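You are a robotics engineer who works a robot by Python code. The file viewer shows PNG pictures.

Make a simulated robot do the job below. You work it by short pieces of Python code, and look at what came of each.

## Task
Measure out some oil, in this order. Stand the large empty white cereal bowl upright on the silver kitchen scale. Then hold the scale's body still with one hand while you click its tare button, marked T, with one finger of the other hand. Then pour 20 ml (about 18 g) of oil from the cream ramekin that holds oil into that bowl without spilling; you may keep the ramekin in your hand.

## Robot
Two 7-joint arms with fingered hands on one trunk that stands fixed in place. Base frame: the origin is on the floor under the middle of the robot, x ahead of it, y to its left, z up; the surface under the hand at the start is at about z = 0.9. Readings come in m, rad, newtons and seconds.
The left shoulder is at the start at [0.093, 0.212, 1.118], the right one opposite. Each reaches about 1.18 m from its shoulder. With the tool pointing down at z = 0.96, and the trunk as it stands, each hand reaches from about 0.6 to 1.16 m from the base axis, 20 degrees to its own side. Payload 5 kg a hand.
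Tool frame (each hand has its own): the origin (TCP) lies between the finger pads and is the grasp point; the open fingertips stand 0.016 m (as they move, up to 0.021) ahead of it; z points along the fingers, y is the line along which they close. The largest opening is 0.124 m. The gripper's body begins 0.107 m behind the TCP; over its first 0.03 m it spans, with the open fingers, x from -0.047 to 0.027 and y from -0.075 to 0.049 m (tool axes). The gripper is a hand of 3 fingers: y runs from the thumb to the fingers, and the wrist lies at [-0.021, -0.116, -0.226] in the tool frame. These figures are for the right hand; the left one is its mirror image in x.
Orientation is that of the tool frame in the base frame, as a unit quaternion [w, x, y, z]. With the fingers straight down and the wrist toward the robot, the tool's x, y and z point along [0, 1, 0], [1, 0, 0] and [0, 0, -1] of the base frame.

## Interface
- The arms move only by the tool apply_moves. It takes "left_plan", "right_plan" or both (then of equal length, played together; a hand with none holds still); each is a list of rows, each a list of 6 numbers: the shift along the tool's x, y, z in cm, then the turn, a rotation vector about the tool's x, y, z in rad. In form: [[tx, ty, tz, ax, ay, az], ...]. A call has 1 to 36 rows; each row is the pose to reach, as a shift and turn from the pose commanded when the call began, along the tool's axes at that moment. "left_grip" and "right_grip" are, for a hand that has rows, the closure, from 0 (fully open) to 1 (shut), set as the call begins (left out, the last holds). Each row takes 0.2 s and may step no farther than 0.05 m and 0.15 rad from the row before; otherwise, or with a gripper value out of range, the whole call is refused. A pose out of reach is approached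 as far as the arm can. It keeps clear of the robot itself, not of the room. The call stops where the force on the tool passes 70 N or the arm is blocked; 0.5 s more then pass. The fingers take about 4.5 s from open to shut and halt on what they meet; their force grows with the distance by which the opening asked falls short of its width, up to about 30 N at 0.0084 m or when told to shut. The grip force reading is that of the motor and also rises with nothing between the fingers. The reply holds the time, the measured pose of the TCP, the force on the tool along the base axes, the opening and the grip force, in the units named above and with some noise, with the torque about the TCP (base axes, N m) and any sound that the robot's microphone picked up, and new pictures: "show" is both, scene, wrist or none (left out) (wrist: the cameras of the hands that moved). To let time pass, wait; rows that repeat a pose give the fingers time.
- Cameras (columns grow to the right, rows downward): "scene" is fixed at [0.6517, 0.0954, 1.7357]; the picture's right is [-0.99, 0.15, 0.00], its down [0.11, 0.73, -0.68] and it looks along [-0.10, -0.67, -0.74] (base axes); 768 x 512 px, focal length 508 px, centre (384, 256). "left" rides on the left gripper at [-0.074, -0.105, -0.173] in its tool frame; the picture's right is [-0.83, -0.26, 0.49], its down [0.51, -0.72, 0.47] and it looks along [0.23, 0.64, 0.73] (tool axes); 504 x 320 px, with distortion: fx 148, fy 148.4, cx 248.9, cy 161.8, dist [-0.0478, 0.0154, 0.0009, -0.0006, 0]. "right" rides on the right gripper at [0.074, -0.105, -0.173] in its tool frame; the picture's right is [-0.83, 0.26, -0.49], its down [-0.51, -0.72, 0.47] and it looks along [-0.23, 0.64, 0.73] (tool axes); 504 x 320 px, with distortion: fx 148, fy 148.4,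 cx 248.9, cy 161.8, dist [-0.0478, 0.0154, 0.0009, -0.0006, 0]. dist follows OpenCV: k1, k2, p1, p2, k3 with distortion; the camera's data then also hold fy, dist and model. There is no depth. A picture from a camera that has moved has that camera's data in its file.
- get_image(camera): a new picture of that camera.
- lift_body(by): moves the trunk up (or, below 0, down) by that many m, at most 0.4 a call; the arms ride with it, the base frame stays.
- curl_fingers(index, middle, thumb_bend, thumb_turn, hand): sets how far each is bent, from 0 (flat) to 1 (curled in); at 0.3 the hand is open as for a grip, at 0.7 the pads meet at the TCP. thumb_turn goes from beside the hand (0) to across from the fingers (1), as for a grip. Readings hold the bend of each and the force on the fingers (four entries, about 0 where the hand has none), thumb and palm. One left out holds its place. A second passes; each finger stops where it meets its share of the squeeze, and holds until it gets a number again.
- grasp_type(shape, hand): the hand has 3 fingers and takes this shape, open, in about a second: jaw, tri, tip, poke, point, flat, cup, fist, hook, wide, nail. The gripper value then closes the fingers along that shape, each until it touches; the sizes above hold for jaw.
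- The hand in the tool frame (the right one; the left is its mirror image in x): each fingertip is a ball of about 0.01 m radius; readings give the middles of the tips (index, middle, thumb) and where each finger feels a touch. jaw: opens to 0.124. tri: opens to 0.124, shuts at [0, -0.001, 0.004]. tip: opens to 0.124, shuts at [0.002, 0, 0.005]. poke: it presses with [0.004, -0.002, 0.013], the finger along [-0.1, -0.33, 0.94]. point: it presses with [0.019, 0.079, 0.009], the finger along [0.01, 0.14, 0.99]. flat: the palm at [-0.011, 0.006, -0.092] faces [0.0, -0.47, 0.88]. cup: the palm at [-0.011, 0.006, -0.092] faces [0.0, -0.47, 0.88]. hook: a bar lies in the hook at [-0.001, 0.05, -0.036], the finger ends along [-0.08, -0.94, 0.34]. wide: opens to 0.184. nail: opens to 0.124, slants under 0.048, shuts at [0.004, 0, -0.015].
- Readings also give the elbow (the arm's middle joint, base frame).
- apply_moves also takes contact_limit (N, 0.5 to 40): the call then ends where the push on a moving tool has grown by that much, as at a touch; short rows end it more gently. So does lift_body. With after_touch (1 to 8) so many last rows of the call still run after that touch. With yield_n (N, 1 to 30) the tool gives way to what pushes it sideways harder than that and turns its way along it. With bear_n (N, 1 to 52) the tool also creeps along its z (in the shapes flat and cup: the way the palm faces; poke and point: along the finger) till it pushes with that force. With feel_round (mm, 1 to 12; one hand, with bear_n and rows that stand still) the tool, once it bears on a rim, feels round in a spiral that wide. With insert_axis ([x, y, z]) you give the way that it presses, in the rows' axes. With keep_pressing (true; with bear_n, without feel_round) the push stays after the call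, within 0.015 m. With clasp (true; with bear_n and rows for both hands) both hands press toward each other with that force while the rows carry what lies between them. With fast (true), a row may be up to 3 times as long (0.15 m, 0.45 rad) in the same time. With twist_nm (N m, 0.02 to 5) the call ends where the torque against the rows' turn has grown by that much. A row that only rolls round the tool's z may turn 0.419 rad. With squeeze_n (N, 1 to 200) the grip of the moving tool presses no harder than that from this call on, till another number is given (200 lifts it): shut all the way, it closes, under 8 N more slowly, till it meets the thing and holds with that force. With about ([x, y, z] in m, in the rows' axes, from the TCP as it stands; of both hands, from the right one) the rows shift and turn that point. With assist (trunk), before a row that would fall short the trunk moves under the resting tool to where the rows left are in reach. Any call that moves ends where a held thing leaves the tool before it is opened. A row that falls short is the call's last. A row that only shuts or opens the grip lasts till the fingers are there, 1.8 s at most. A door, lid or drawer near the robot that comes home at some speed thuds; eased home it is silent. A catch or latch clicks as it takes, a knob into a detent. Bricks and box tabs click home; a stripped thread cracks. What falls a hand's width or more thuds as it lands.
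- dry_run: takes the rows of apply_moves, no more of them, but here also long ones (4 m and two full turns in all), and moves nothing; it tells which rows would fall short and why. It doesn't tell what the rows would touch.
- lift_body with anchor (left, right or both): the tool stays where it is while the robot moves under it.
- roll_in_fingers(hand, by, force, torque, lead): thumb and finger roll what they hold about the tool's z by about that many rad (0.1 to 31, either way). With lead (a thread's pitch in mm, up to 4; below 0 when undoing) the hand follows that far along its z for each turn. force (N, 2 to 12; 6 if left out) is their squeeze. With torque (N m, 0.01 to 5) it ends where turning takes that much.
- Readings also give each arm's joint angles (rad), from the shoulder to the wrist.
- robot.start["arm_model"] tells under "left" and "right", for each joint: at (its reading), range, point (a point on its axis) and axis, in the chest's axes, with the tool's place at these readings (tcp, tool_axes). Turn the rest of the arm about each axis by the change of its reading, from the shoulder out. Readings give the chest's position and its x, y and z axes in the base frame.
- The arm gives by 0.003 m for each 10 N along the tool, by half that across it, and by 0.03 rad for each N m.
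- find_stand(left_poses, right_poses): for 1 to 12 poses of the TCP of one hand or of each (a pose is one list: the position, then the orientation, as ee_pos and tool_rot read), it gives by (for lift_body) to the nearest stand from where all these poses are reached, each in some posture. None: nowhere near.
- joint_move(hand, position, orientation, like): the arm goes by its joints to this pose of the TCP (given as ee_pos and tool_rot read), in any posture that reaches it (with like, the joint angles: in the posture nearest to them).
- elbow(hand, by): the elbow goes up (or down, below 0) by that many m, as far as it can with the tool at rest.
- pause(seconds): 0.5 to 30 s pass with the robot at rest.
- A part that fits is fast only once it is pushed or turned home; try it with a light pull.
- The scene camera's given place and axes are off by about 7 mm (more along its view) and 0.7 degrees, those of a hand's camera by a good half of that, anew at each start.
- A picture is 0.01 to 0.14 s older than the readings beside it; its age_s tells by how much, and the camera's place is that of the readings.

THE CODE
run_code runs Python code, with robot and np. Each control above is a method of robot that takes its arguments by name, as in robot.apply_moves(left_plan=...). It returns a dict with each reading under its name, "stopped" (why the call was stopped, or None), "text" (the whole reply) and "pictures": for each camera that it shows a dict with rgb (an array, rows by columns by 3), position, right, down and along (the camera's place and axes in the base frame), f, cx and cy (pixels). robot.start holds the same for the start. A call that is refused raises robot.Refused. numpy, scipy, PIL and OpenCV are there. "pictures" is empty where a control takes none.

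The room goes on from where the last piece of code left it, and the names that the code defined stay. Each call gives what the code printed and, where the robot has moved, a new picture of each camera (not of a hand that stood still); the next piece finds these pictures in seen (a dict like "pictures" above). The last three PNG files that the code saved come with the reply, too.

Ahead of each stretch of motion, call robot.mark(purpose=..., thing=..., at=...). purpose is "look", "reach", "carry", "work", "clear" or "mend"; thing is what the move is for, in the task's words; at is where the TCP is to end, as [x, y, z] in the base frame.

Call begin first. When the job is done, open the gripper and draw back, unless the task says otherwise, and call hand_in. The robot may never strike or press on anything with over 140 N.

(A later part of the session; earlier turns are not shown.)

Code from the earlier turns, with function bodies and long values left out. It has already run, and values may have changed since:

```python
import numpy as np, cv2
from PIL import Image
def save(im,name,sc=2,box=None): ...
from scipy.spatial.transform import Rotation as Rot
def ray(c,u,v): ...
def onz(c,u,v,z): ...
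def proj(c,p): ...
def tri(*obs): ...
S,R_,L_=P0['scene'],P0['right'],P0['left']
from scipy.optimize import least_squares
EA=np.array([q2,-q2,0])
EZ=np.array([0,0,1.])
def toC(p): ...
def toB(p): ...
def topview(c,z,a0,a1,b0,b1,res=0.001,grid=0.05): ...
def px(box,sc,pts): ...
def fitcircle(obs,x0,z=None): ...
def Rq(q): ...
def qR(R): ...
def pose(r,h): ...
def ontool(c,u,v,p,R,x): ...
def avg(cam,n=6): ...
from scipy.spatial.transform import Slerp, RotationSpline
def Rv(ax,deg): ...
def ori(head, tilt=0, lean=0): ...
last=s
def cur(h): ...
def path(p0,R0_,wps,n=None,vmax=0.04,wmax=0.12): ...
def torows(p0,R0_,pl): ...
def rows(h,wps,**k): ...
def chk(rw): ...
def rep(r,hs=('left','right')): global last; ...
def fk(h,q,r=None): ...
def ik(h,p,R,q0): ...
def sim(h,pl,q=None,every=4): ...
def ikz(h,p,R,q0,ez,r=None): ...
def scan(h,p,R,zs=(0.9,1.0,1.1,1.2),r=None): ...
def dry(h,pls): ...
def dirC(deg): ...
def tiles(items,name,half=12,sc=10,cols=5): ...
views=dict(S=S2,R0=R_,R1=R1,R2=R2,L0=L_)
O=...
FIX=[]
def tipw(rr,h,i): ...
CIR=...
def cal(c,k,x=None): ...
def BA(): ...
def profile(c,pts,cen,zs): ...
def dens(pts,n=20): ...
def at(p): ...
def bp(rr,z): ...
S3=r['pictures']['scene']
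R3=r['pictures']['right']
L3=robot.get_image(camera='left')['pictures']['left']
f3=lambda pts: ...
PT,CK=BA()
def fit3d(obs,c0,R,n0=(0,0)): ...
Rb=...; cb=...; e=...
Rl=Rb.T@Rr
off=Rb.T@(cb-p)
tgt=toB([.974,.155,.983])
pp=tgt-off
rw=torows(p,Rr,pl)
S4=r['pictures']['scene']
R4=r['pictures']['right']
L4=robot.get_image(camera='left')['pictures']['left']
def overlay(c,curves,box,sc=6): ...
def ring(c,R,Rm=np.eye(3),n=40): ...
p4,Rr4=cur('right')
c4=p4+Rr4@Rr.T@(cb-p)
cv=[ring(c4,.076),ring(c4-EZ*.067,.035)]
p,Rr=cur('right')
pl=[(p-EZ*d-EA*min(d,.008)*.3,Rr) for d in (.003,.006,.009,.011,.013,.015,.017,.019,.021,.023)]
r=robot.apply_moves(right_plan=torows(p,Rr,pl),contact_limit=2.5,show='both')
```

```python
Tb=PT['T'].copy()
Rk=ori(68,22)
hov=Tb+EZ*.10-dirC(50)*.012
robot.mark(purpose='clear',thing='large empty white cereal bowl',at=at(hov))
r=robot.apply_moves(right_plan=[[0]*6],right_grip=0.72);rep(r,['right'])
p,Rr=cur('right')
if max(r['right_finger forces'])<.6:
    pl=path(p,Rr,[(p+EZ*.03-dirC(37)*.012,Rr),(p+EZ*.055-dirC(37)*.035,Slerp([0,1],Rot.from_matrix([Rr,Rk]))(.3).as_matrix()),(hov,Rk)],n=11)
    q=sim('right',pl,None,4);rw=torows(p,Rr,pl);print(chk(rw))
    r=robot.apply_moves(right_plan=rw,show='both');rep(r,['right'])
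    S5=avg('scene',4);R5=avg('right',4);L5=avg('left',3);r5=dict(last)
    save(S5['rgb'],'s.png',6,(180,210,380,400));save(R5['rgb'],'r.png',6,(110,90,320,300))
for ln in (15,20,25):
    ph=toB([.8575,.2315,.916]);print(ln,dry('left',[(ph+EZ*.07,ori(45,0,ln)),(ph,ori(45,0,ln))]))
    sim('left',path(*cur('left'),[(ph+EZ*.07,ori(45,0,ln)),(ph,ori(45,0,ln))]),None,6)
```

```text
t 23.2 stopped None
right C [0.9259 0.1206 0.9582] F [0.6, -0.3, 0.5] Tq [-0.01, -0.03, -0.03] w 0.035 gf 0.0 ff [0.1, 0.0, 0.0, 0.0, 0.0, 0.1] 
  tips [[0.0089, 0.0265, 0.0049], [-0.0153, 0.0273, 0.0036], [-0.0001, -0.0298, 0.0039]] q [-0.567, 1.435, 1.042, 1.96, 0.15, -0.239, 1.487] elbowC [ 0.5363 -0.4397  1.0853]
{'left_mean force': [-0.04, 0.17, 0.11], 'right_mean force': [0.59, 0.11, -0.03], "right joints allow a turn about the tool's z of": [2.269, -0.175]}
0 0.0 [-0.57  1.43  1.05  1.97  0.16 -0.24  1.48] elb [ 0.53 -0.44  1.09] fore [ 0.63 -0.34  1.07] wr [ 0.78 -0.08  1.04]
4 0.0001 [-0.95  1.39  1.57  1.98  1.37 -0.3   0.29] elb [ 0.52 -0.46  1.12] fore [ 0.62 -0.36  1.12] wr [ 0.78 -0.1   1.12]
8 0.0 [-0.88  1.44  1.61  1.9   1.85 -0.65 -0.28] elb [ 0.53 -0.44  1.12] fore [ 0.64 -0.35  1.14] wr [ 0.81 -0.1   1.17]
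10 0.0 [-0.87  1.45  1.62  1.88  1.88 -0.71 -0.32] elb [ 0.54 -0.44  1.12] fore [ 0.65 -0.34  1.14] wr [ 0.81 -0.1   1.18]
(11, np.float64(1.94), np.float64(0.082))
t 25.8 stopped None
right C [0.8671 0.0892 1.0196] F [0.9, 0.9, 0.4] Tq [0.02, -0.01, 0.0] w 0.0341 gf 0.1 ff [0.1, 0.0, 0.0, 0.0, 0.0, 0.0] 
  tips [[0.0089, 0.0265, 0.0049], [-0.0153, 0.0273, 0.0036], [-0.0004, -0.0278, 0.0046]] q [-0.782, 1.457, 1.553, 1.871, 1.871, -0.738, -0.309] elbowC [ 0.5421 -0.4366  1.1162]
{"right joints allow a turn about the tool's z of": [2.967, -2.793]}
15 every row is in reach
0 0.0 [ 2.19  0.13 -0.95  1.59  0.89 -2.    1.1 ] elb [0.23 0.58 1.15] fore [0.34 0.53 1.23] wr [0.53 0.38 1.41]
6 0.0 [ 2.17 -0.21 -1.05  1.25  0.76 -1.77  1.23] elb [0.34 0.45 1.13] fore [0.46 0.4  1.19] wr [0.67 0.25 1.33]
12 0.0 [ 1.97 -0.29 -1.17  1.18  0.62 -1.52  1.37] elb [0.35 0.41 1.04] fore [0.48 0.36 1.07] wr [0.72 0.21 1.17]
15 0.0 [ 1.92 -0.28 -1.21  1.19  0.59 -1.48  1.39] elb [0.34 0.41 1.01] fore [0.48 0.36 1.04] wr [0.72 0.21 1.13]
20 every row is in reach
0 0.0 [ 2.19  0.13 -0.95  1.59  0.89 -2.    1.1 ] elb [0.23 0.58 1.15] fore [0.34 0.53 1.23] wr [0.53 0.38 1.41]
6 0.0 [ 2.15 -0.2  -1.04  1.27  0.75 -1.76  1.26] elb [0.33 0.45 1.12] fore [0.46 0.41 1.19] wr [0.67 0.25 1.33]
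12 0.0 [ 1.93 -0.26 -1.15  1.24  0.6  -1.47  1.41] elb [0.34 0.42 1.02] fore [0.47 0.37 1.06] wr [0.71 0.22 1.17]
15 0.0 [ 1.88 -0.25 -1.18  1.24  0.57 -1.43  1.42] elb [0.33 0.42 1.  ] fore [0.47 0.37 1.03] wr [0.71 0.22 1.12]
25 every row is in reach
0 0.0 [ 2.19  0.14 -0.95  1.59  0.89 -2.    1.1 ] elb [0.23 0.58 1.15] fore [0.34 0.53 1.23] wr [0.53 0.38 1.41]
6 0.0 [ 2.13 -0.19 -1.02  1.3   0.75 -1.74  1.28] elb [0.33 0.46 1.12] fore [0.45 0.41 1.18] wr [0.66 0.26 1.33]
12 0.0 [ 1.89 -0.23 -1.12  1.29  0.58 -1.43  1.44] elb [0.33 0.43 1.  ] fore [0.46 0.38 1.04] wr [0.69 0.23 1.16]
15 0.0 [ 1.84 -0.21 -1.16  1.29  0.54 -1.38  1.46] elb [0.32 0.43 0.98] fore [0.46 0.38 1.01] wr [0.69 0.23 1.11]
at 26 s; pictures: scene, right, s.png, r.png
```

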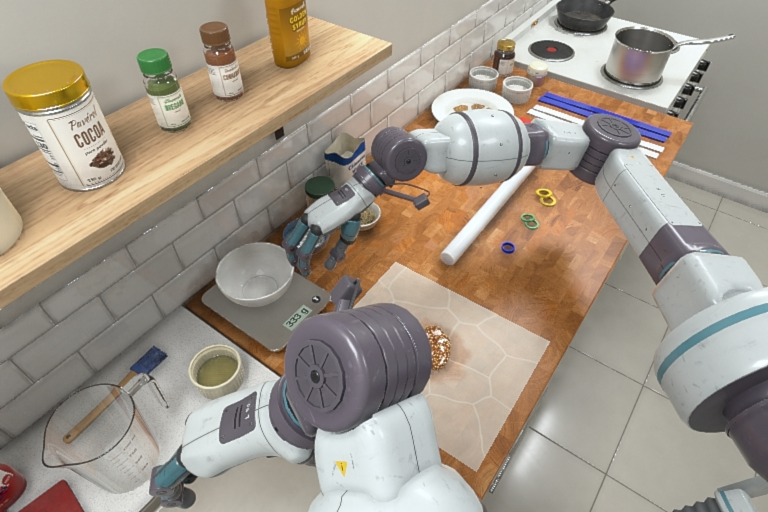

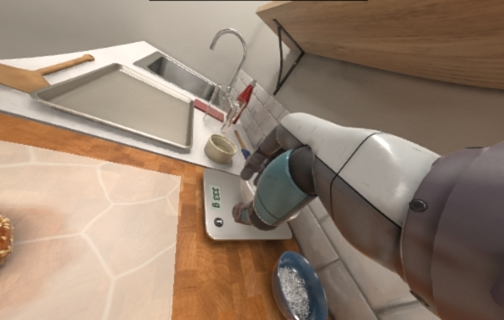

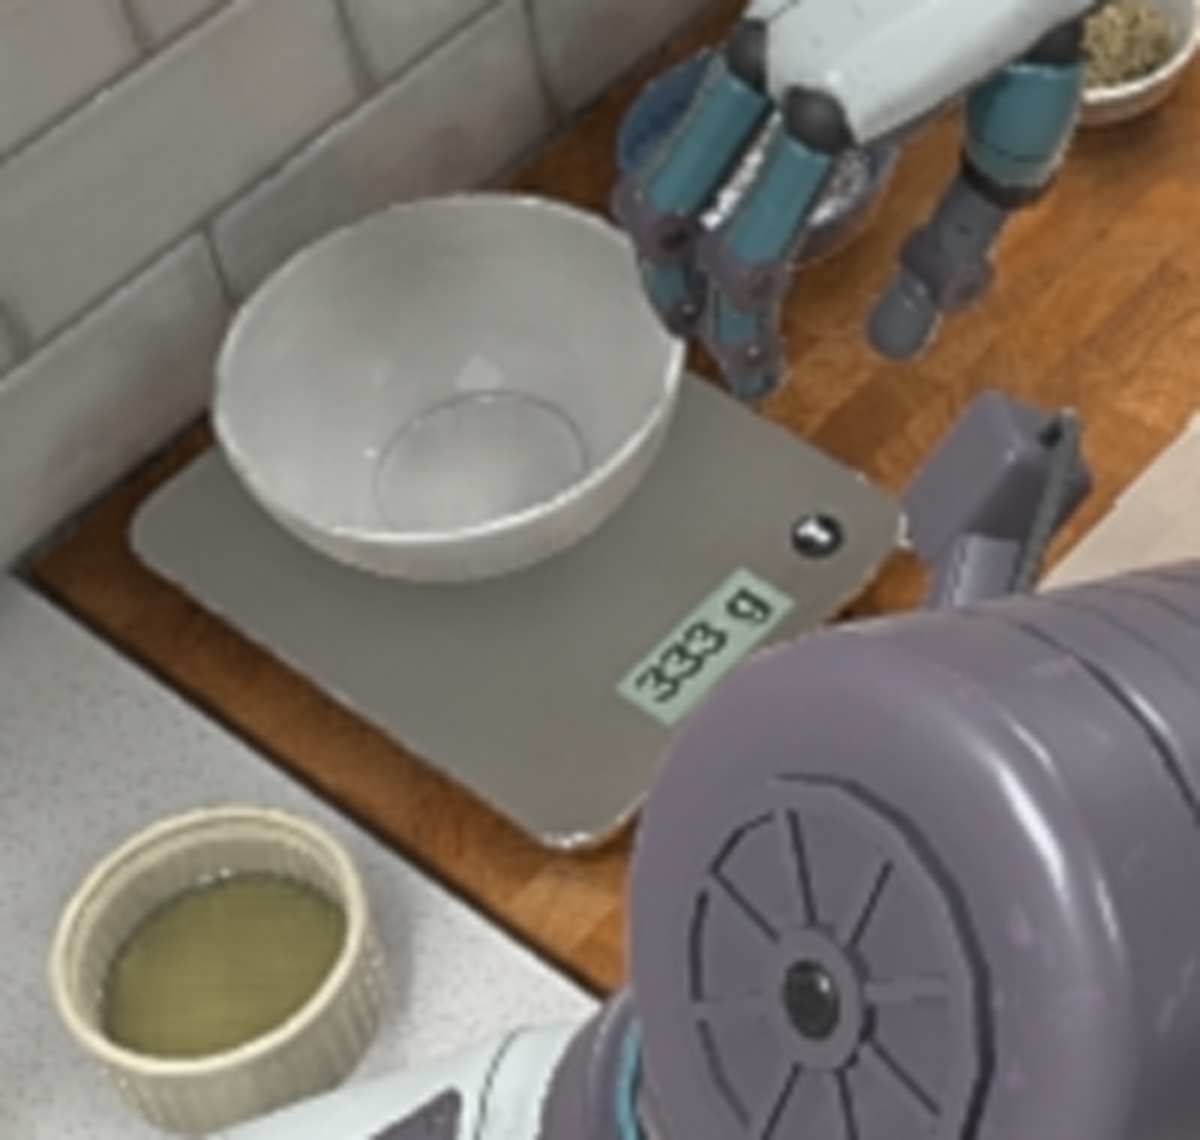

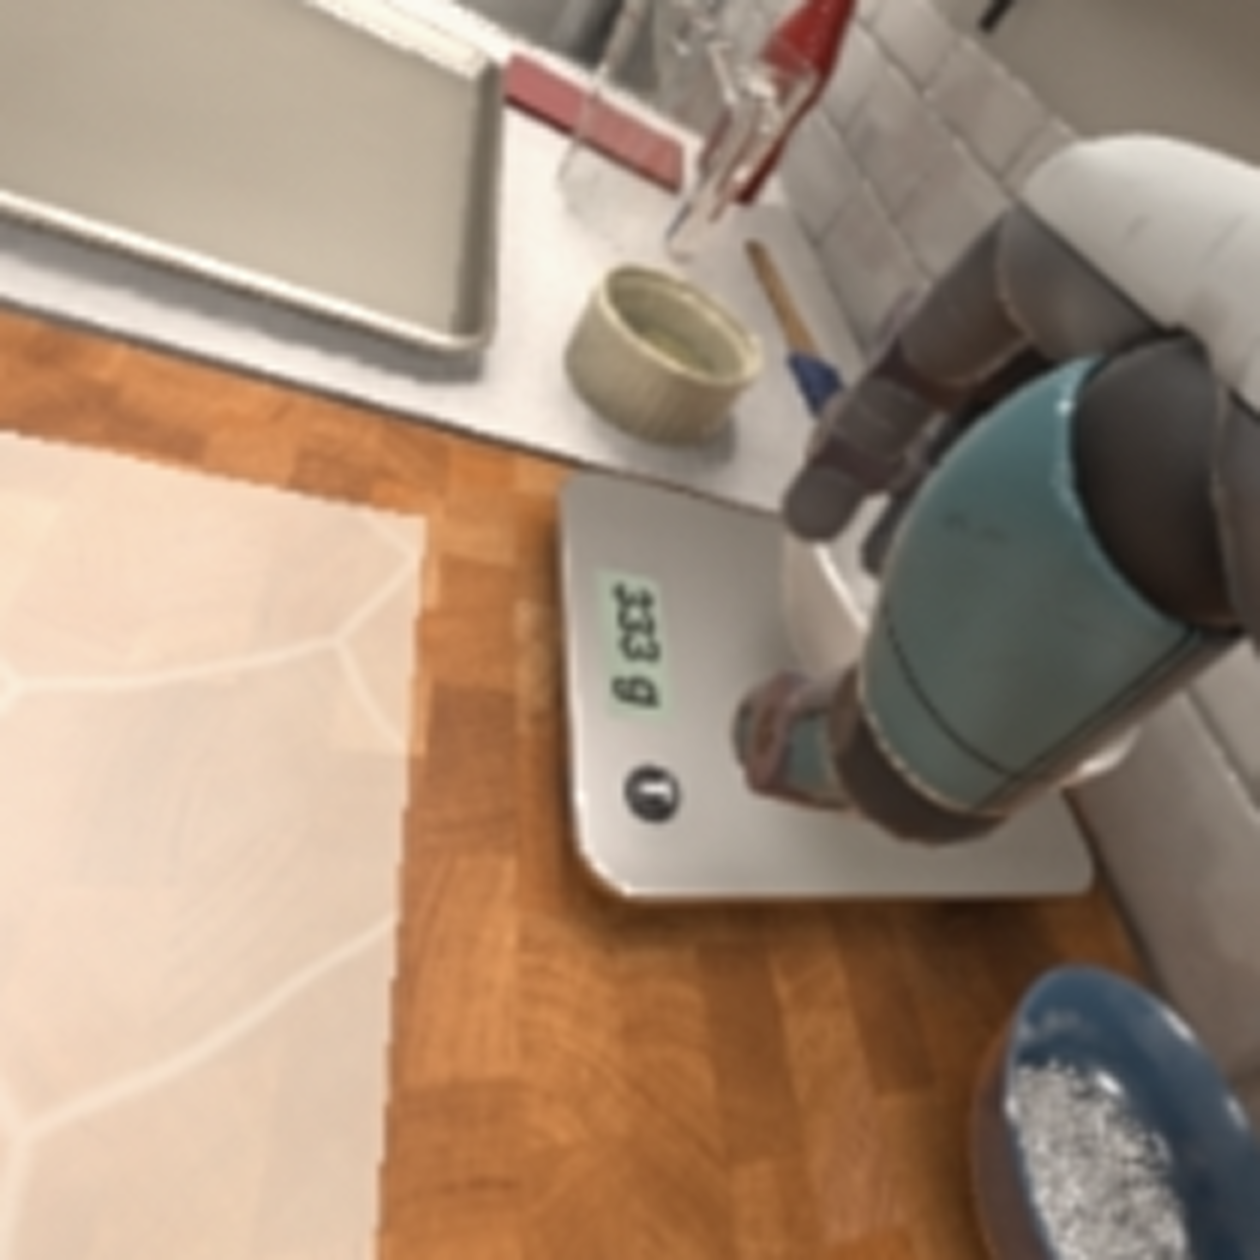

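```python
views['R5']=R5;views['S5']=S5;views['R4']=R4
f5=lambda pts:px((180,210),6,pts)
O['T']['R5']=f3([(652,794)])[0];O['disp']['R5']=f3([(636,641)])[0];O['p4']['R5']=f3([(425,517)])[0]
f4=lambda pts:px((150,110),5,[(u-800,v) for u,v in pts])
O['T']['R4']=f4([(1108,681)])[0];O['p4']['R4']=(105.2,208)
CIR['ram']['obs']['R5']=f3([(602,288),(632,264),(700,285),(762,360),(735,391),(670,368),(622,328)])
CIR['bowl2']=dict(x0=list(toB([.974,.155,.983]))+[.076],obs={'S5':f5([(212,400),(250,295),(350,220),(480,192),(600,218),(686,345),(640,455),(530,525),(400,547),(280,510)])})
PT,CK=BA()
ram=CK['ram'][:3].copy()
obs=[(cal(S5,'S'),f5([(103,1005),(130,925),(190,885),(260,872),(320,885),(345,915)])),(cal(L3,'L'),px((320,20),6,[(162,708),(190,668),(255,653),(315,670),(346,710)]))]
o=least_squares(lambda x:[np.linalg.norm((onz(c,u,v,x[0])-ram)[:2])-x[1] for c,pts in obs for u,v in pts],[.92,.037]);print('oil',o.x,o.fun)
zs=np.array([.94,.93,.92,.91,.9]);print(profile(cal(R5,'R'),dens(f3([(600,290),(580,320),(565,358),(585,405),(640,438),(690,440),(722,425),(745,390)])),ram,zs))
Image.fromarray(np.hstack([topview(cal(c,k),PT['T'][2],.8,1.0,0.03,.29,.0005,.02) for c,k in [(S5,'S'),(R5,'R'),(R4,'R')]])).save('t.png')
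save(R4['rgb'],'r.png',7,(100,80,300,290))
```

```text
p1 [ 0.8107 -0.0921  0.899 ] [('S', [0.0, -0.1]), ('R0', [-0.1, -0.1]), ('R1', [-0.3, 0.2]), ('R2', [0.4, -0.3])]
p2 [ 0.4505 -0.0979  0.8995] [('S', [-0.8, -0.0]), ('R0', [-0.4, -0.5]), ('R1', [0.1, 0.5])]
p3 [0.4446 0.2025 0.8993] [('S', [0.2, 0.1]), ('R0', [-0.2, -0.2]), ('R1', [-0.1, 1.2]), ('R2', [1.1, -0.1])]
p4 [0.8061 0.2094 0.8995] [('L0', [-0.0, 0.2]), ('R0', [-0.3, -0.1]), ('R1', [-0.1, 0.4]), ('R2', [-0.5, -0.2]), ('R3', [-0.0, -0.9]), ('R5', [0.2, 0.3]), ('R4', [0.1, 0.1])]
ring [ 0.6273 -0.273   0.904 ] [('S', [0.4, 0.2]), ('R2', [0.1, 0.0])]
T [0.8731 0.1008 0.9175] [('S', [0.1, 0.0]), ('R0', [0.2, -0.2]), ('R1', [0.1, 0.4]), ('R3', [0.0, -0.8]), ('R5', [-0.1, -0.4]), ('R4', [0.1, 0.4])]
disp [0.8733 0.1562 0.9167] [('S', [0.1, 0.1]), ('R0', [0.2, -0.1]), ('R1', [0.0, 0.5]), ('L0', [-0.0, -0.0]), ('R3', [0.3, -0.5]), ('R5', [-0.5, 0.2])]
back [1.0854 0.2648 0.9073] [('S', [0.0, 0.1]), ('L0', [0.1, -0.1])]
shelf [ 0.8985 -0.1883  1.3095] [('S', [0.0, -0.1]), ('R2', [-0.1, 0.0])]
shelft [ 0.8995 -0.1886  1.328 ] [('S', [-0.2, 0.5]), ('R2', [0.5, -0.2])]
jugh [0.918  0.4275 0.9294] [('S', [-0.1, -0.1]), ('R3', [-1.1, 0.1]), ('L0', [0.0, -0.4])]
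fix S [0.5 0.4];fix S [-0.6 -0.5];fix S [ 0.2 -0.3];fix S [ 0.5 -1. ];fix S [0.3 0.1];fix S [-0.2 -0.2];fix S [0.  0.2];
 bowl [ 0.8285 -0.2505  0.9658] 0.07590490750767191 [0.0, -0.0, -0.0, 0.3, -0.2, -0.0, -0.0, -0.4, 0.3, 0.2, -0.2, -0.0, -0.6, -0.2, -0.7, 0.0, 0.2, 0.5, 0.0, -0.4, 0.5, 0.4, 0.2]

 ram [0.9041 0.3311 0.9434] 0.04470012550943934 [0.1, -0.1, 0.4, 0.0, 0.1, -0.6, 0.7, -0.4, -0.2, 0.5, -0.3, 0.0, 0.3, -0.3, 0.2, -0.6, 0.6, -0.2, -0.1, -0.1, 0.7, 0.1, -0.2, -0.2, -0.8, 0.4, 0.9, 0.2, 0.6, -0.2, -0.7]

 bowl2 [0.9505 0.1694 1.0191] 0.07260511294027523 [-0.1, 0.3, 0.3, -0.0, -0.4, -0.2, 0.5, 0.1, 0.0, -0.4]
{'S': array([-0.0031, -0.001 , -0.0008, -0.0069,  0.0095,  0.0027]), 'R': array([ 0.0063,  0.0009,  0.0038, -0.0082, -0.006 , -0.002 ]), 'L': array([ 0.0009,  0.003 , -0.0047,  0.0007,  0.01  ,  0.0055])} table 0.8993052386856297
oil [0.9199 0.0369] [-0.0001  0.0011 -0.0005 -0.0012  0.0006 -0.     -0.0007  0.0015 -0.0001 -0.0011  0.0004]
[0.0421 0.042  0.0431 0.0433 0.0374]
at 26 s; pictures: t.png, r.png
```

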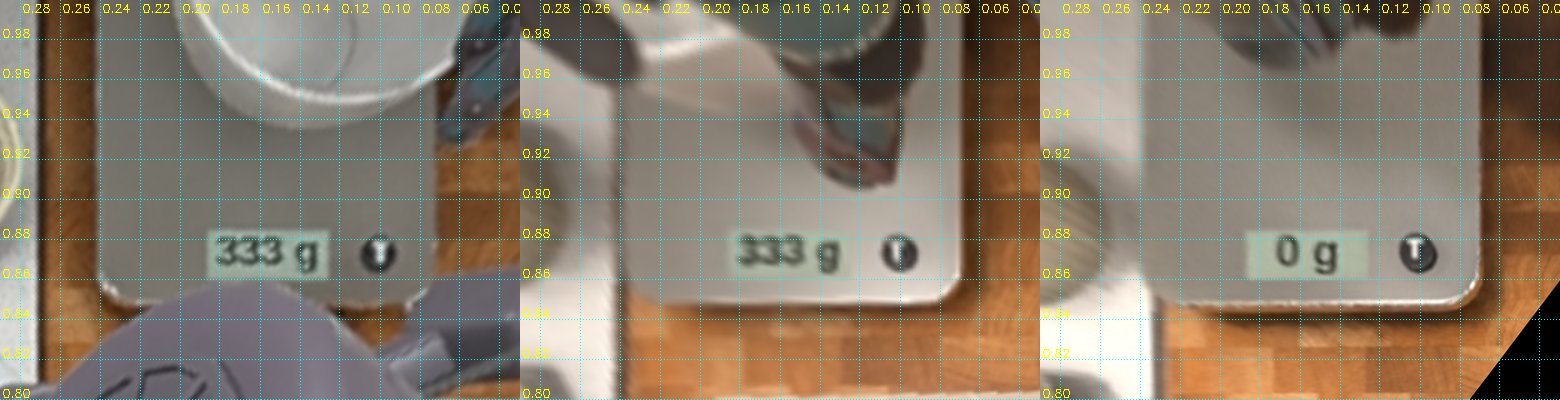

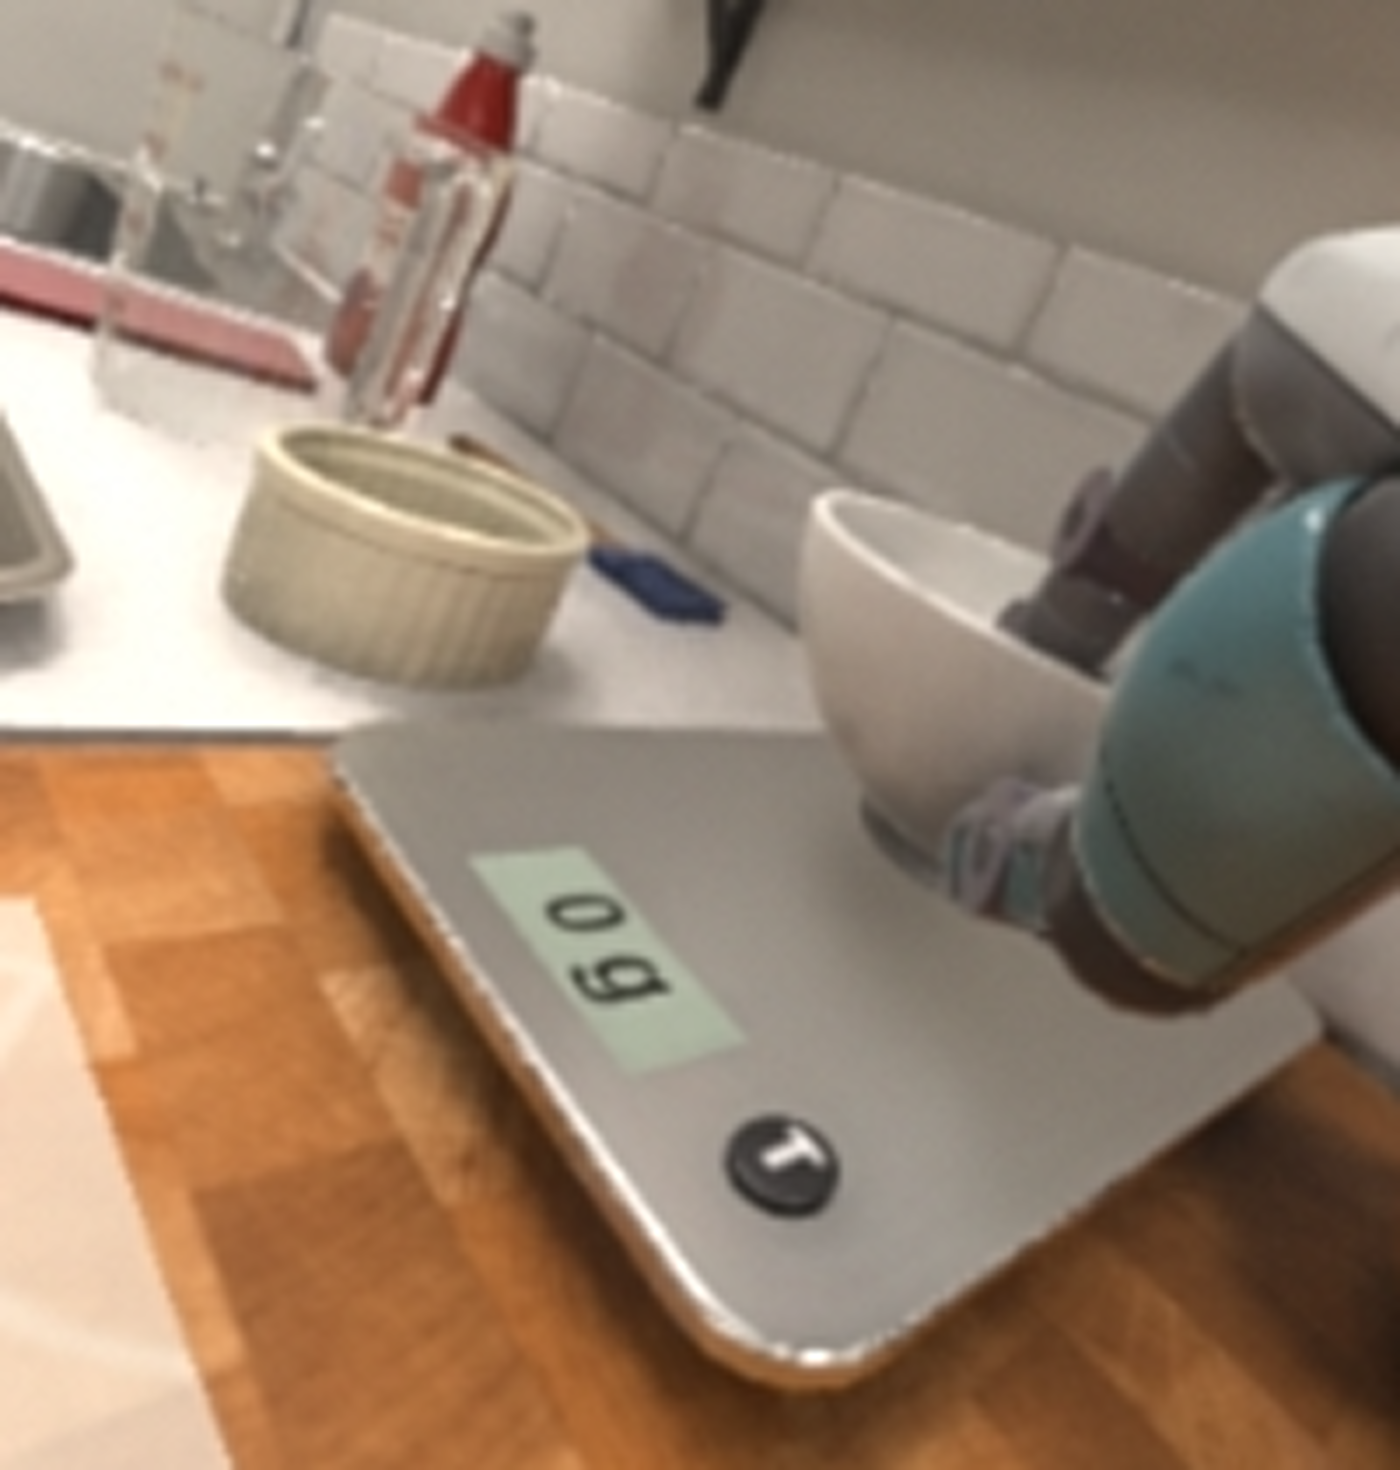

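```python
pts=CIR.pop('bowl2')['obs']['S5']
x,e=fitcircle([(cal(S5,'S'),pts)],list(toB([.974,.155,.983]))+[.076],z=.983);B2=np.array([x[0],x[1],.983]);print(toC(B2),x[3],e)
Tb=PT['T'].copy()
# hand points (left), tool frame, with radii, holding the ramekin
HP={'thtip':([0,-.052,.004],.011),'thIP':([0,-.058,-.022],.015),'thMP':([0,-.048,-.055],.016),'thB':([0,-.036,-.10],.026),
'itip':([-.009,.052,.005],.01),'mtip':([.016,.052,.005],.01),'mPIP':([.024,.058,-.05],.014),'mMCP':([.022,.04,-.1],.016),'palm':([.012,-.02,-.13],.035),'wr':([.021,-.116,-.226],.065),'cam':([-.074,-.105,-.173],.025)}
def pourpose(H,lean,phi,ang,lip,zg=.021,Rr=.0425):
    Rh=ori(H,0,lean);d=dirC(H-90-phi);ax=np.cross(EZ,d)
    Q=Rv(ax,ang);tcp=-d*Rr-EZ*zg-Rh[:,2]*.004
    return lip+Q@tcp,Q@Rh,Q,d
def bowlclr(P,r):
    rr=np.linalg.norm((P-B2)[...,:2],axis=-1);return np.hypot(rr-.074,P[...,2]-.982)-.003-r
qs=np.array([2.14,-.15,-1.56,1.28,.87,-1.07,1.77])
for lean in (45,55):
  for H in (30,45,60):
    for phi in (0,20,35):
        out=[];q=qs
        for ang in (0,35,50,60):
            d=dirC(H-90-phi);lip=B2-d*.015+EZ*(.06 if ang==0 else .04)
            p,R,Q,d=pourpose(H,lean,phi,ang,lip)
            q,e=ikz('left',p,R,q,1.12);w=toC(p+R@HP['wr'][0])
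            out.append('%d e%.3f q2 %.2f q6 %.2f q7 %.2f w%s c%.3f'%(ang,e,q[1],q[5],q[6],w.round(2),min(bowlclr(p+R@np.array(a),b) for a,b in HP.values())))
        print(lean,H,phi,' | '.join(out[0::2]+out[3:]))
```

```text
[0.9785 0.1513 0.983 ] 0.07633546264616713 0.0011067295566996177
45 30 0 0 e0.000 q2 -0.23 q6 -0.74 q7 1.28 w[0.76 0.3  1.17] c0.017 | 50 e0.056 q2 -0.40 q6 -1.25 q7 1.04 w[0.85 0.14 1.27] c0.045 | 60 e0.078 q2 -0.40 q6 -1.33 q7 0.99 w[0.87 0.11 1.28] c0.051
45 30 20 0 e0.000 q2 -0.28 q6 -0.73 q7 1.19 w[0.78 0.3  1.17] c0.023 | 50 e0.030 q2 -0.40 q6 -1.09 q7 1.08 w[0.81 0.15 1.23] c0.033 | 60 e0.044 q2 -0.40 q6 -1.16 q7 1.04 w[0.81 0.11 1.23] c0.038
45 30 35 0 e0.000 q2 -0.34 q6 -0.73 q7 1.10 w[0.79 0.3  1.17] c0.027 | 50 e0.009 q2 -0.40 q6 -0.94 q7 1.16 w[0.78 0.16 1.2 ] c0.027 | 60 e0.016 q2 -0.40 q6 -1.01 q7 1.13 w[0.78 0.13 1.19] c0.030
45 45 0 0 e0.000 q2 -0.22 q6 -0.91 q7 1.81 w[0.73 0.24 1.17] c0.017 | 50 e0.067 q2 -0.40 q6 -1.39 q7 1.30 w[0.85 0.11 1.27] c0.045 | 60 e0.093 q2 -0.40 q6 -1.48 q7 1.23 w[0.89 0.08 1.28] c0.051
45 45 20 0 e0.000 q2 -0.25 q6 -0.88 q7 1.75 w[0.75 0.25 1.17] c0.023 | 50 e0.045 q2 -0.40 q6 -1.29 q7 1.33 w[0.81 0.1  1.23] c0.033 | 60 e0.064 q2 -0.40 q6 -1.37 q7 1.24 w[0.83 0.07 1.23] c0.038
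45 45 35 0 e0.000 q2 -0.28 q6 -0.86 q7 1.70 w[0.76 0.25 1.17] c0.027 | 50 e0.026 q2 -0.40 q6 -1.19 q7 1.39 w[0.79 0.11 1.2 ] c0.027 | 60 e0.039 q2 -0.40 q6 -1.26 q7 1.31 w[0.79 0.08 1.19] c0.030
45 60 0 0 e0.000 q2 -0.28 q6 -1.16 q7 2.13 w[0.72 0.17 1.17] c0.017 | 50 e0.084 q2 -0.40 q6 -1.53 q7 1.55 w[0.87 0.08 1.27] c0.045 | 60 e0.111 q2 -0.40 q6 -1.61 q7 1.46 w[0.91 0.06 1.28] c0.051
45 60 20 0 e0.000 q2 -0.29 q6 -1.13 q7 2.10 w[0.73 0.18 1.17] c0.023 | 50 e0.067 q2 -0.40 q6 -1.48 q7 1.53 w[0.83 0.06 1.23] c0.033 | 60 e0.089 q2 -0.40 q6 -1.55 q7 1.42 w[0.85 0.03 1.23] c0.038
45 60 35 0 e0.000 q2 -0.30 q6 -1.10 q7 2.07 w[0.74 0.19 1.17] c0.027 | 50 e0.051 q2 -0.40 q6 -1.42 q7 1.56 w[0.8  0.06 1.2 ] c0.027 | 60 e0.067 q2 -0.40 q6 -1.47 q7 1.44 w[0.81 0.04 1.19] c0.030
55 30 0 0 e0.000 q2 -0.18 q6 -0.52 q7 1.38 w[0.75 0.32 1.14] c0.015 | 50 e0.036 q2 -0.40 q6 -1.16 q7 1.07 w[0.83 0.18 1.27] c0.046 | 60 e0.058 q2 -0.40 q6 -1.25 q7 1.04 w[0.85 0.14 1.28] c0.053
55 30 20 0 e0.000 q2 -0.22 q6 -0.52 q7 1.26 w[0.77 0.32 1.14] c0.021 | 50 e0.011 q2 -0.40 q6 -0.98 q7 1.09 w[0.79 0.19 1.23] c0.033 | 60 e0.025 q2 -0.40 q6 -1.06 q7 1.06 w[0.8  0.15 1.24] c0.038
55 30 35 0 e0.000 q2 -0.27 q6 -0.52 q7 1.16 w[0.78 0.32 1.14] c0.025 | 50 e0.000 q2 -0.38 q6 -0.89 q7 1.06 w[0.77 0.2  1.19] c0.027 | 60 e0.000 q2 -0.40 q6 -0.94 q7 1.03 w[0.77 0.17 1.19] c0.030
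55 45 0 0 e0.000 q2 -0.16 q6 -0.73 q7 2.05 w[0.71 0.25 1.14] c0.015 | 50 e0.044 q2 -0.40 q6 -1.30 q7 1.37 w[0.83 0.14 1.27] c0.046 | 60 e0.070 q2 -0.40 q6 -1.39 q7 1.30 w[0.86 0.11 1.28] c0.053
55 45 20 0 e0.000 q2 -0.19 q6 -0.70 q7 1.99 w[0.73 0.26 1.14] c0.021 | 50 e0.022 q2 -0.40 q6 -1.19 q7 1.39 w[0.79 0.14 1.23] c0.033 | 60 e0.041 q2 -0.40 q6 -1.26 q7 1.31 w[0.81 0.1  1.24] c0.038
55 45 35 0 e0.000 q2 -0.21 q6 -0.67 q7 1.94 w[0.74 0.27 1.14] c0.025 | 50 e0.003 q2 -0.40 q6 -1.08 q7 1.44 w[0.77 0.15 1.19] c0.027 | 60 e0.016 q2 -0.40 q6 -1.14 q7 1.37 w[0.77 0.12 1.19] c0.030
55 60 0 0 e0.000 q2 -0.22 q6 -1.03 q7 2.38 w[0.7  0.18 1.14] c0.015 | 50 e0.059 q2 -0.40 q6 -1.44 q7 1.64 w[0.83 0.1  1.27] c0.046 | 60 e0.087 q2 -0.40 q6 -1.52 q7 1.55 w[0.87 0.08 1.28] c0.053
55 60 20 0 e0.000 q2 -0.22 q6 -0.99 q7 2.35 w[0.71 0.2  1.14] c0.021 | 50 e0.043 q2 -0.40 q6 -1.39 q7 1.62 w[0.8  0.09 1.23] c0.033 | 60 e0.064 q2 -0.40 q6 -1.46 q7 1.51 w[0.82 0.06 1.24] c0.038
55 60 35 0 e0.000 q2 -0.24 q6 -0.96 q7 2.32 w[0.72 0.2  1.14] c0.025 | 50 e0.026 q2 -0.40 q6 -1.32 q7 1.65 w[0.77 0.09 1.19] c0.027 | 60 e0.042 q2 -0.40 q6 -1.38 q7 1.53 w[0.79 0.07 1.19] c0.030
at 26 s; pictures: none, as the robot has not moved
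```

```python
Rh=ori(45,0,18);ph=toB([.8555,.2335,.918])
robot.mark(purpose='reach',thing="silver kitchen scale's body",at=at(ph))
r=robot.grasp_type(shape='tip',hand='left');rep(r,['left'])
pl=path(*cur('left'),[(toB([.815,.265,1.04]),ori(45,0,15)),(ph+EZ*.055,Rh)],vmax=.035)
rw=torows(*cur('left'),pl);print(chk(rw));t=robot.dry_run(left_plan=rw)['text'];print(t)
if t.startswith('every'):
    r=robot.apply_moves(left_plan=rw,left_grip=0.61,show='both');rep(r)
    r6=dict(last);S6=avg('scene',3);R6=avg('right',3);L6=avg('left',3)
    save(L6['rgb'],'l.png',5,(190,90,450,320));save(R6['rgb'],'r.png',6,(110,60,320,260))
```

```text
t 26.7 stopped None
left C [0.6201 0.4487 1.1804] F [-0.8, 0.9, -0.2] Tq [0.01, -0.02, -0.02] w 0.1165 gf 0.1 ff [0.0, 0.0, 0.1, 0.0, 0.0, 0.0] 
  tips [[-0.0007, 0.0711, 0.003], [0.013, -0.0029, -0.0519], [-0.0004, -0.0729, 0.0016]] q [2.194, 0.147, -0.946, 1.6, 0.892, -2.005, 1.096] elbowC [0.2217 0.5821 1.1478]
(16, np.float64(3.38), np.float64(0.028))
every row is in reach
left fingertips at the last pose, as now bent (base frame): [[0.841, -0.441, 0.97], [0.766, -0.411, 1.017], [0.698, -0.439, 0.97]]
t 30.4 stopped None
left C [0.8542 0.2326 0.9728] F [-0.2, 0.2, 0.2] Tq [0.04, 0.04, -0.01] w 0.0486 gf 0.0 ff [0.0, 0.0, 0.0, 0.0, 0.0, 0.1] 
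  tips [[-0.0006, 0.0339, 0.0048], [0.0127, -0.0036, -0.0573], [0.0001, -0.0351, 0.0025]] q [2.279, -0.199, -1.564, 1.218, 1.047, -1.248, 1.618] elbowC [0.3344 0.4488 1.1673]
right C [0.8665 0.0908 1.0195] F [-0.7, -0.1, 0.1] Tq [-0.02, -0.03, 0.03] w 0.0341 gf 0.2 ff [0.1, 0.1, 0.0, 0.1, 0.1, 0.0] 
  tips [[0.0089, 0.0265, 0.0049], [-0.0153, 0.0273, 0.0036], [-0.0004, -0.0278, 0.0046]] q [-0.785, 1.459, 1.55, 1.871, 1.869, -0.733, -0.307] elbowC [ 0.5425 -0.4359  1.1131]
{"left joints allow a turn about the tool's z of": [2.094, -0.698]}
at 30 s; pictures: scene, left, l.png, r.png
```

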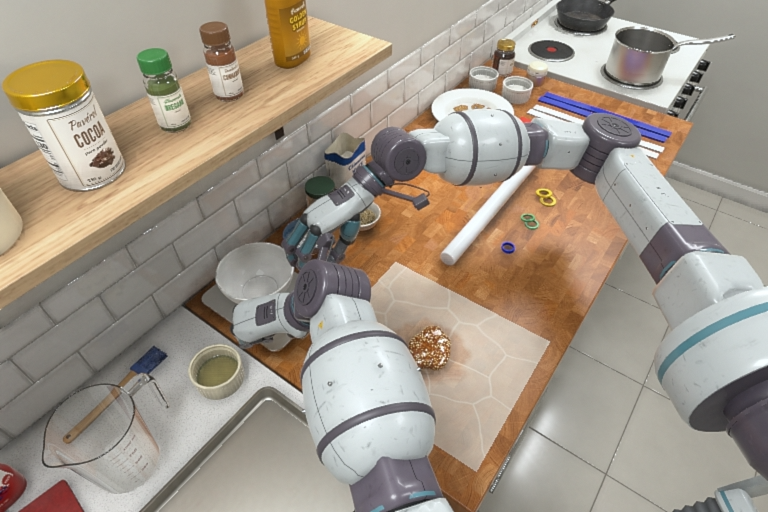

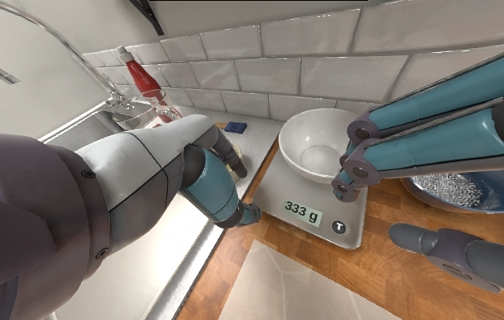

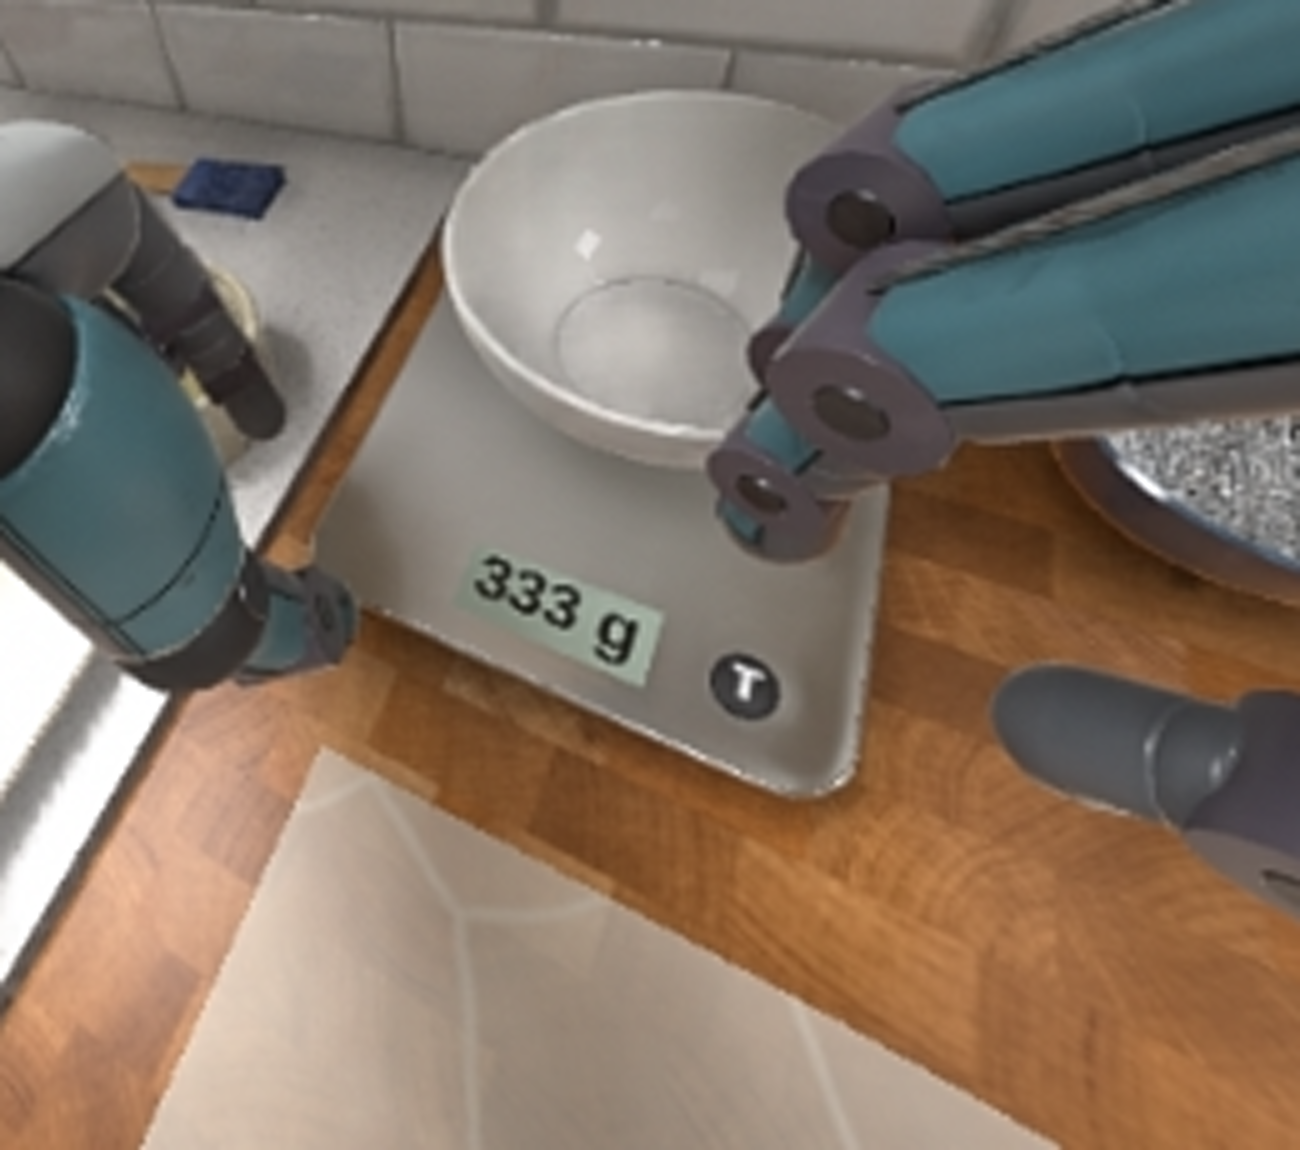

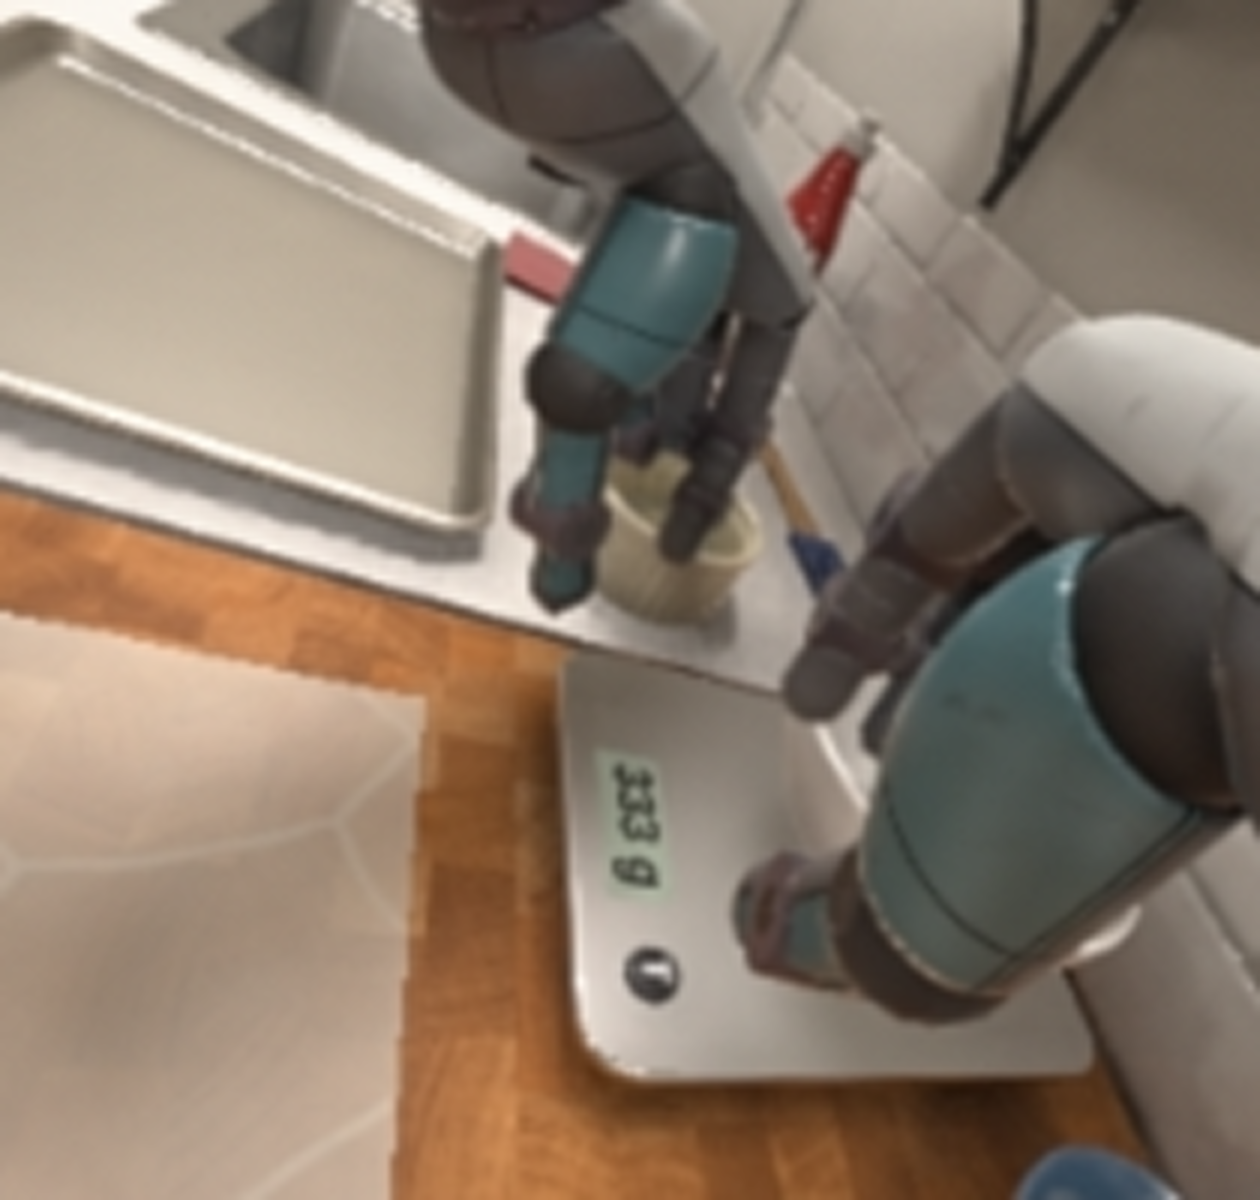

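```python
views['L6']=L6;views['R6']=R6
f6=lambda pts:px((190,90),5,pts)
O['T']['L6']=f6([(745,686)])[0];O['disp']['L6']=f6([(556,616)])[0];O['p4']['L6']=f6([(324,746)])[0]
FIX.append(('L6',tipw(r6,'left',0),np.array(f6([(258,415)])[0]),1.2))
FIX.append(('R6',tipw(r6,'left',0),np.array(px((110,60),6,[(681,540)])[0]),1.2))
FIX.append(('R6',tipw(r6,'right',0),np.array(px((110,60),6,[(815,690)])[0]),1.5))
CIR['bowl2']=dict(x0=list(B2)+[.076],obs={'S5':pts,'L6':f6([(442,250),(475,168),(560,110),(680,90),(800,112),(480,335),(570,405),(690,440)])})
PT,CK=BA()
Image.fromarray(np.hstack([topview(cal(c,k),PT['disp'][2],.8,1.0,0.03,.29,.0005,.02) for c,k in [(S5,'S'),(R5,'R'),(L6,'L')]])).save('t.png')
```

```text
p1 [ 0.8113 -0.092   0.8994] [('S', [0.0, -0.0]), ('R0', [-0.1, -0.1]), ('R1', [-0.3, 0.2]), ('R2', [0.5, -0.2])]
p2 [ 0.4511 -0.0977  0.8997] [('S', [-0.7, -0.1]), ('R0', [-0.4, -0.5]), ('R1', [0.1, 0.4])]
p3 [0.4451 0.2027 0.8996] [('S', [0.2, 0.0]), ('R0', [-0.3, -0.3]), ('R1', [-0.2, 1.1]), ('R2', [1.2, -0.0])]
p4 [0.8066 0.2092 0.9   ] [('L0', [-0.0, -0.1]), ('R0', [-0.3, -0.0]), ('R1', [-0.1, 0.4]), ('R2', [-0.4, -0.2]), ('R3', [0.0, -0.8]), ('R5', [0.2, 0.4]), ('R4', [0.2, 0.2]), ('L6', [-0.3, 0.3])]
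ring [ 0.6277 -0.2728  0.9043] [('S', [0.5, 0.2]), ('R2', [0.1, 0.0])]
T [0.8738 0.1011 0.9177] [('S', [0.0, 0.2]), ('R0', [0.2, -0.3]), ('R1', [0.1, 0.3]), ('R3', [0.0, -0.8]), ('R5', [-0.1, -0.3]), ('R4', [0.1, 0.3]), ('L6', [0.1, 0.0])]
disp [0.873  0.1558 0.9177] [('S', [0.5, 0.1]), ('R0', [0.2, -0.1]), ('R1', [-0.1, 0.5]), ('L0', [0.0, 0.1]), ('R3', [0.2, -0.5]), ('R5', [-0.6, 0.2]), ('L6', [-0.1, -0.8])]
back [1.0852 0.2651 0.9096] [('S', [0.0, -0.0]), ('L0', [-0.0, 0.0])]
shelf [ 0.8985 -0.1885  1.3098] [('S', [0.0, -0.0]), ('R2', [-0.0, 0.0])]
shelft [ 0.8995 -0.1888  1.3283] [('S', [-0.2, 0.6]), ('R2', [0.5, -0.2])]
jugh [0.9185 0.4276 0.9299] [('S', [-0.1, 0.0]), ('R3', [-1.1, 0.1]), ('L0', [0.2, -0.7])]
fix S [0.4 0.6];fix S [-0.6 -0.5];fix S [ 0.1 -0.2];fix S [ 0.5 -1. ];fix S [0.4 0.3];fix S [-0.1 -0. ];fix S [0.  0.3];fix L6 [ 1.5 -0.4];fix R6 [-0.1 -0.1];fix R6 [-0.2 -1.3];
 bowl [ 0.829  -0.2503  0.9663] 0.07592948934140985 [0.0, 0.0, -0.0, 0.3, -0.2, -0.1, -0.1, -0.4, 0.3, 0.2, -0.2, -0.0, -0.6, -0.2, -0.8, 0.0, 0.2, 0.5, 0.0, -0.3, 0.5, 0.4, 0.2]

 ram [0.9044 0.3313 0.9439] 0.04479012247977636 [0.1, -0.0, 0.3, -0.1, 0.3, -0.6, 0.5, -0.5, -0.1, 0.4, -0.4, 0.3, 0.2, -0.4, 0.3, -0.2, 0.5, -0.2, -0.1, -0.1, 0.7, 0.1, -0.2, -0.2, -0.9, 0.4, 0.8, 0.1, 0.5, -0.2, -0.7]

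 bowl2 [0.9788 0.1517 0.9849] 0.07593343538535614 [-0.2, 0.2, 0.2, -0.1, -0.4, 0.2, 1.0, 0.6, 0.4, -0.3, -0.0, -0.1, 0.6, 0.6, -0.4, -0.7, -0.2, -0.1]
{'S': array([-0.0019, -0.0004, -0.001 , -0.0058,  0.008 ,  0.0038]), 'R': array([ 0.0068,  0.0005,  0.004 , -0.0083, -0.0058, -0.0023]), 'L': array([-0.0023,  0.0068, -0.0042,  0.0042,  0.0153, -0.0015])} table 0.8996720318675172
at 30 s; pictures: t.png
```

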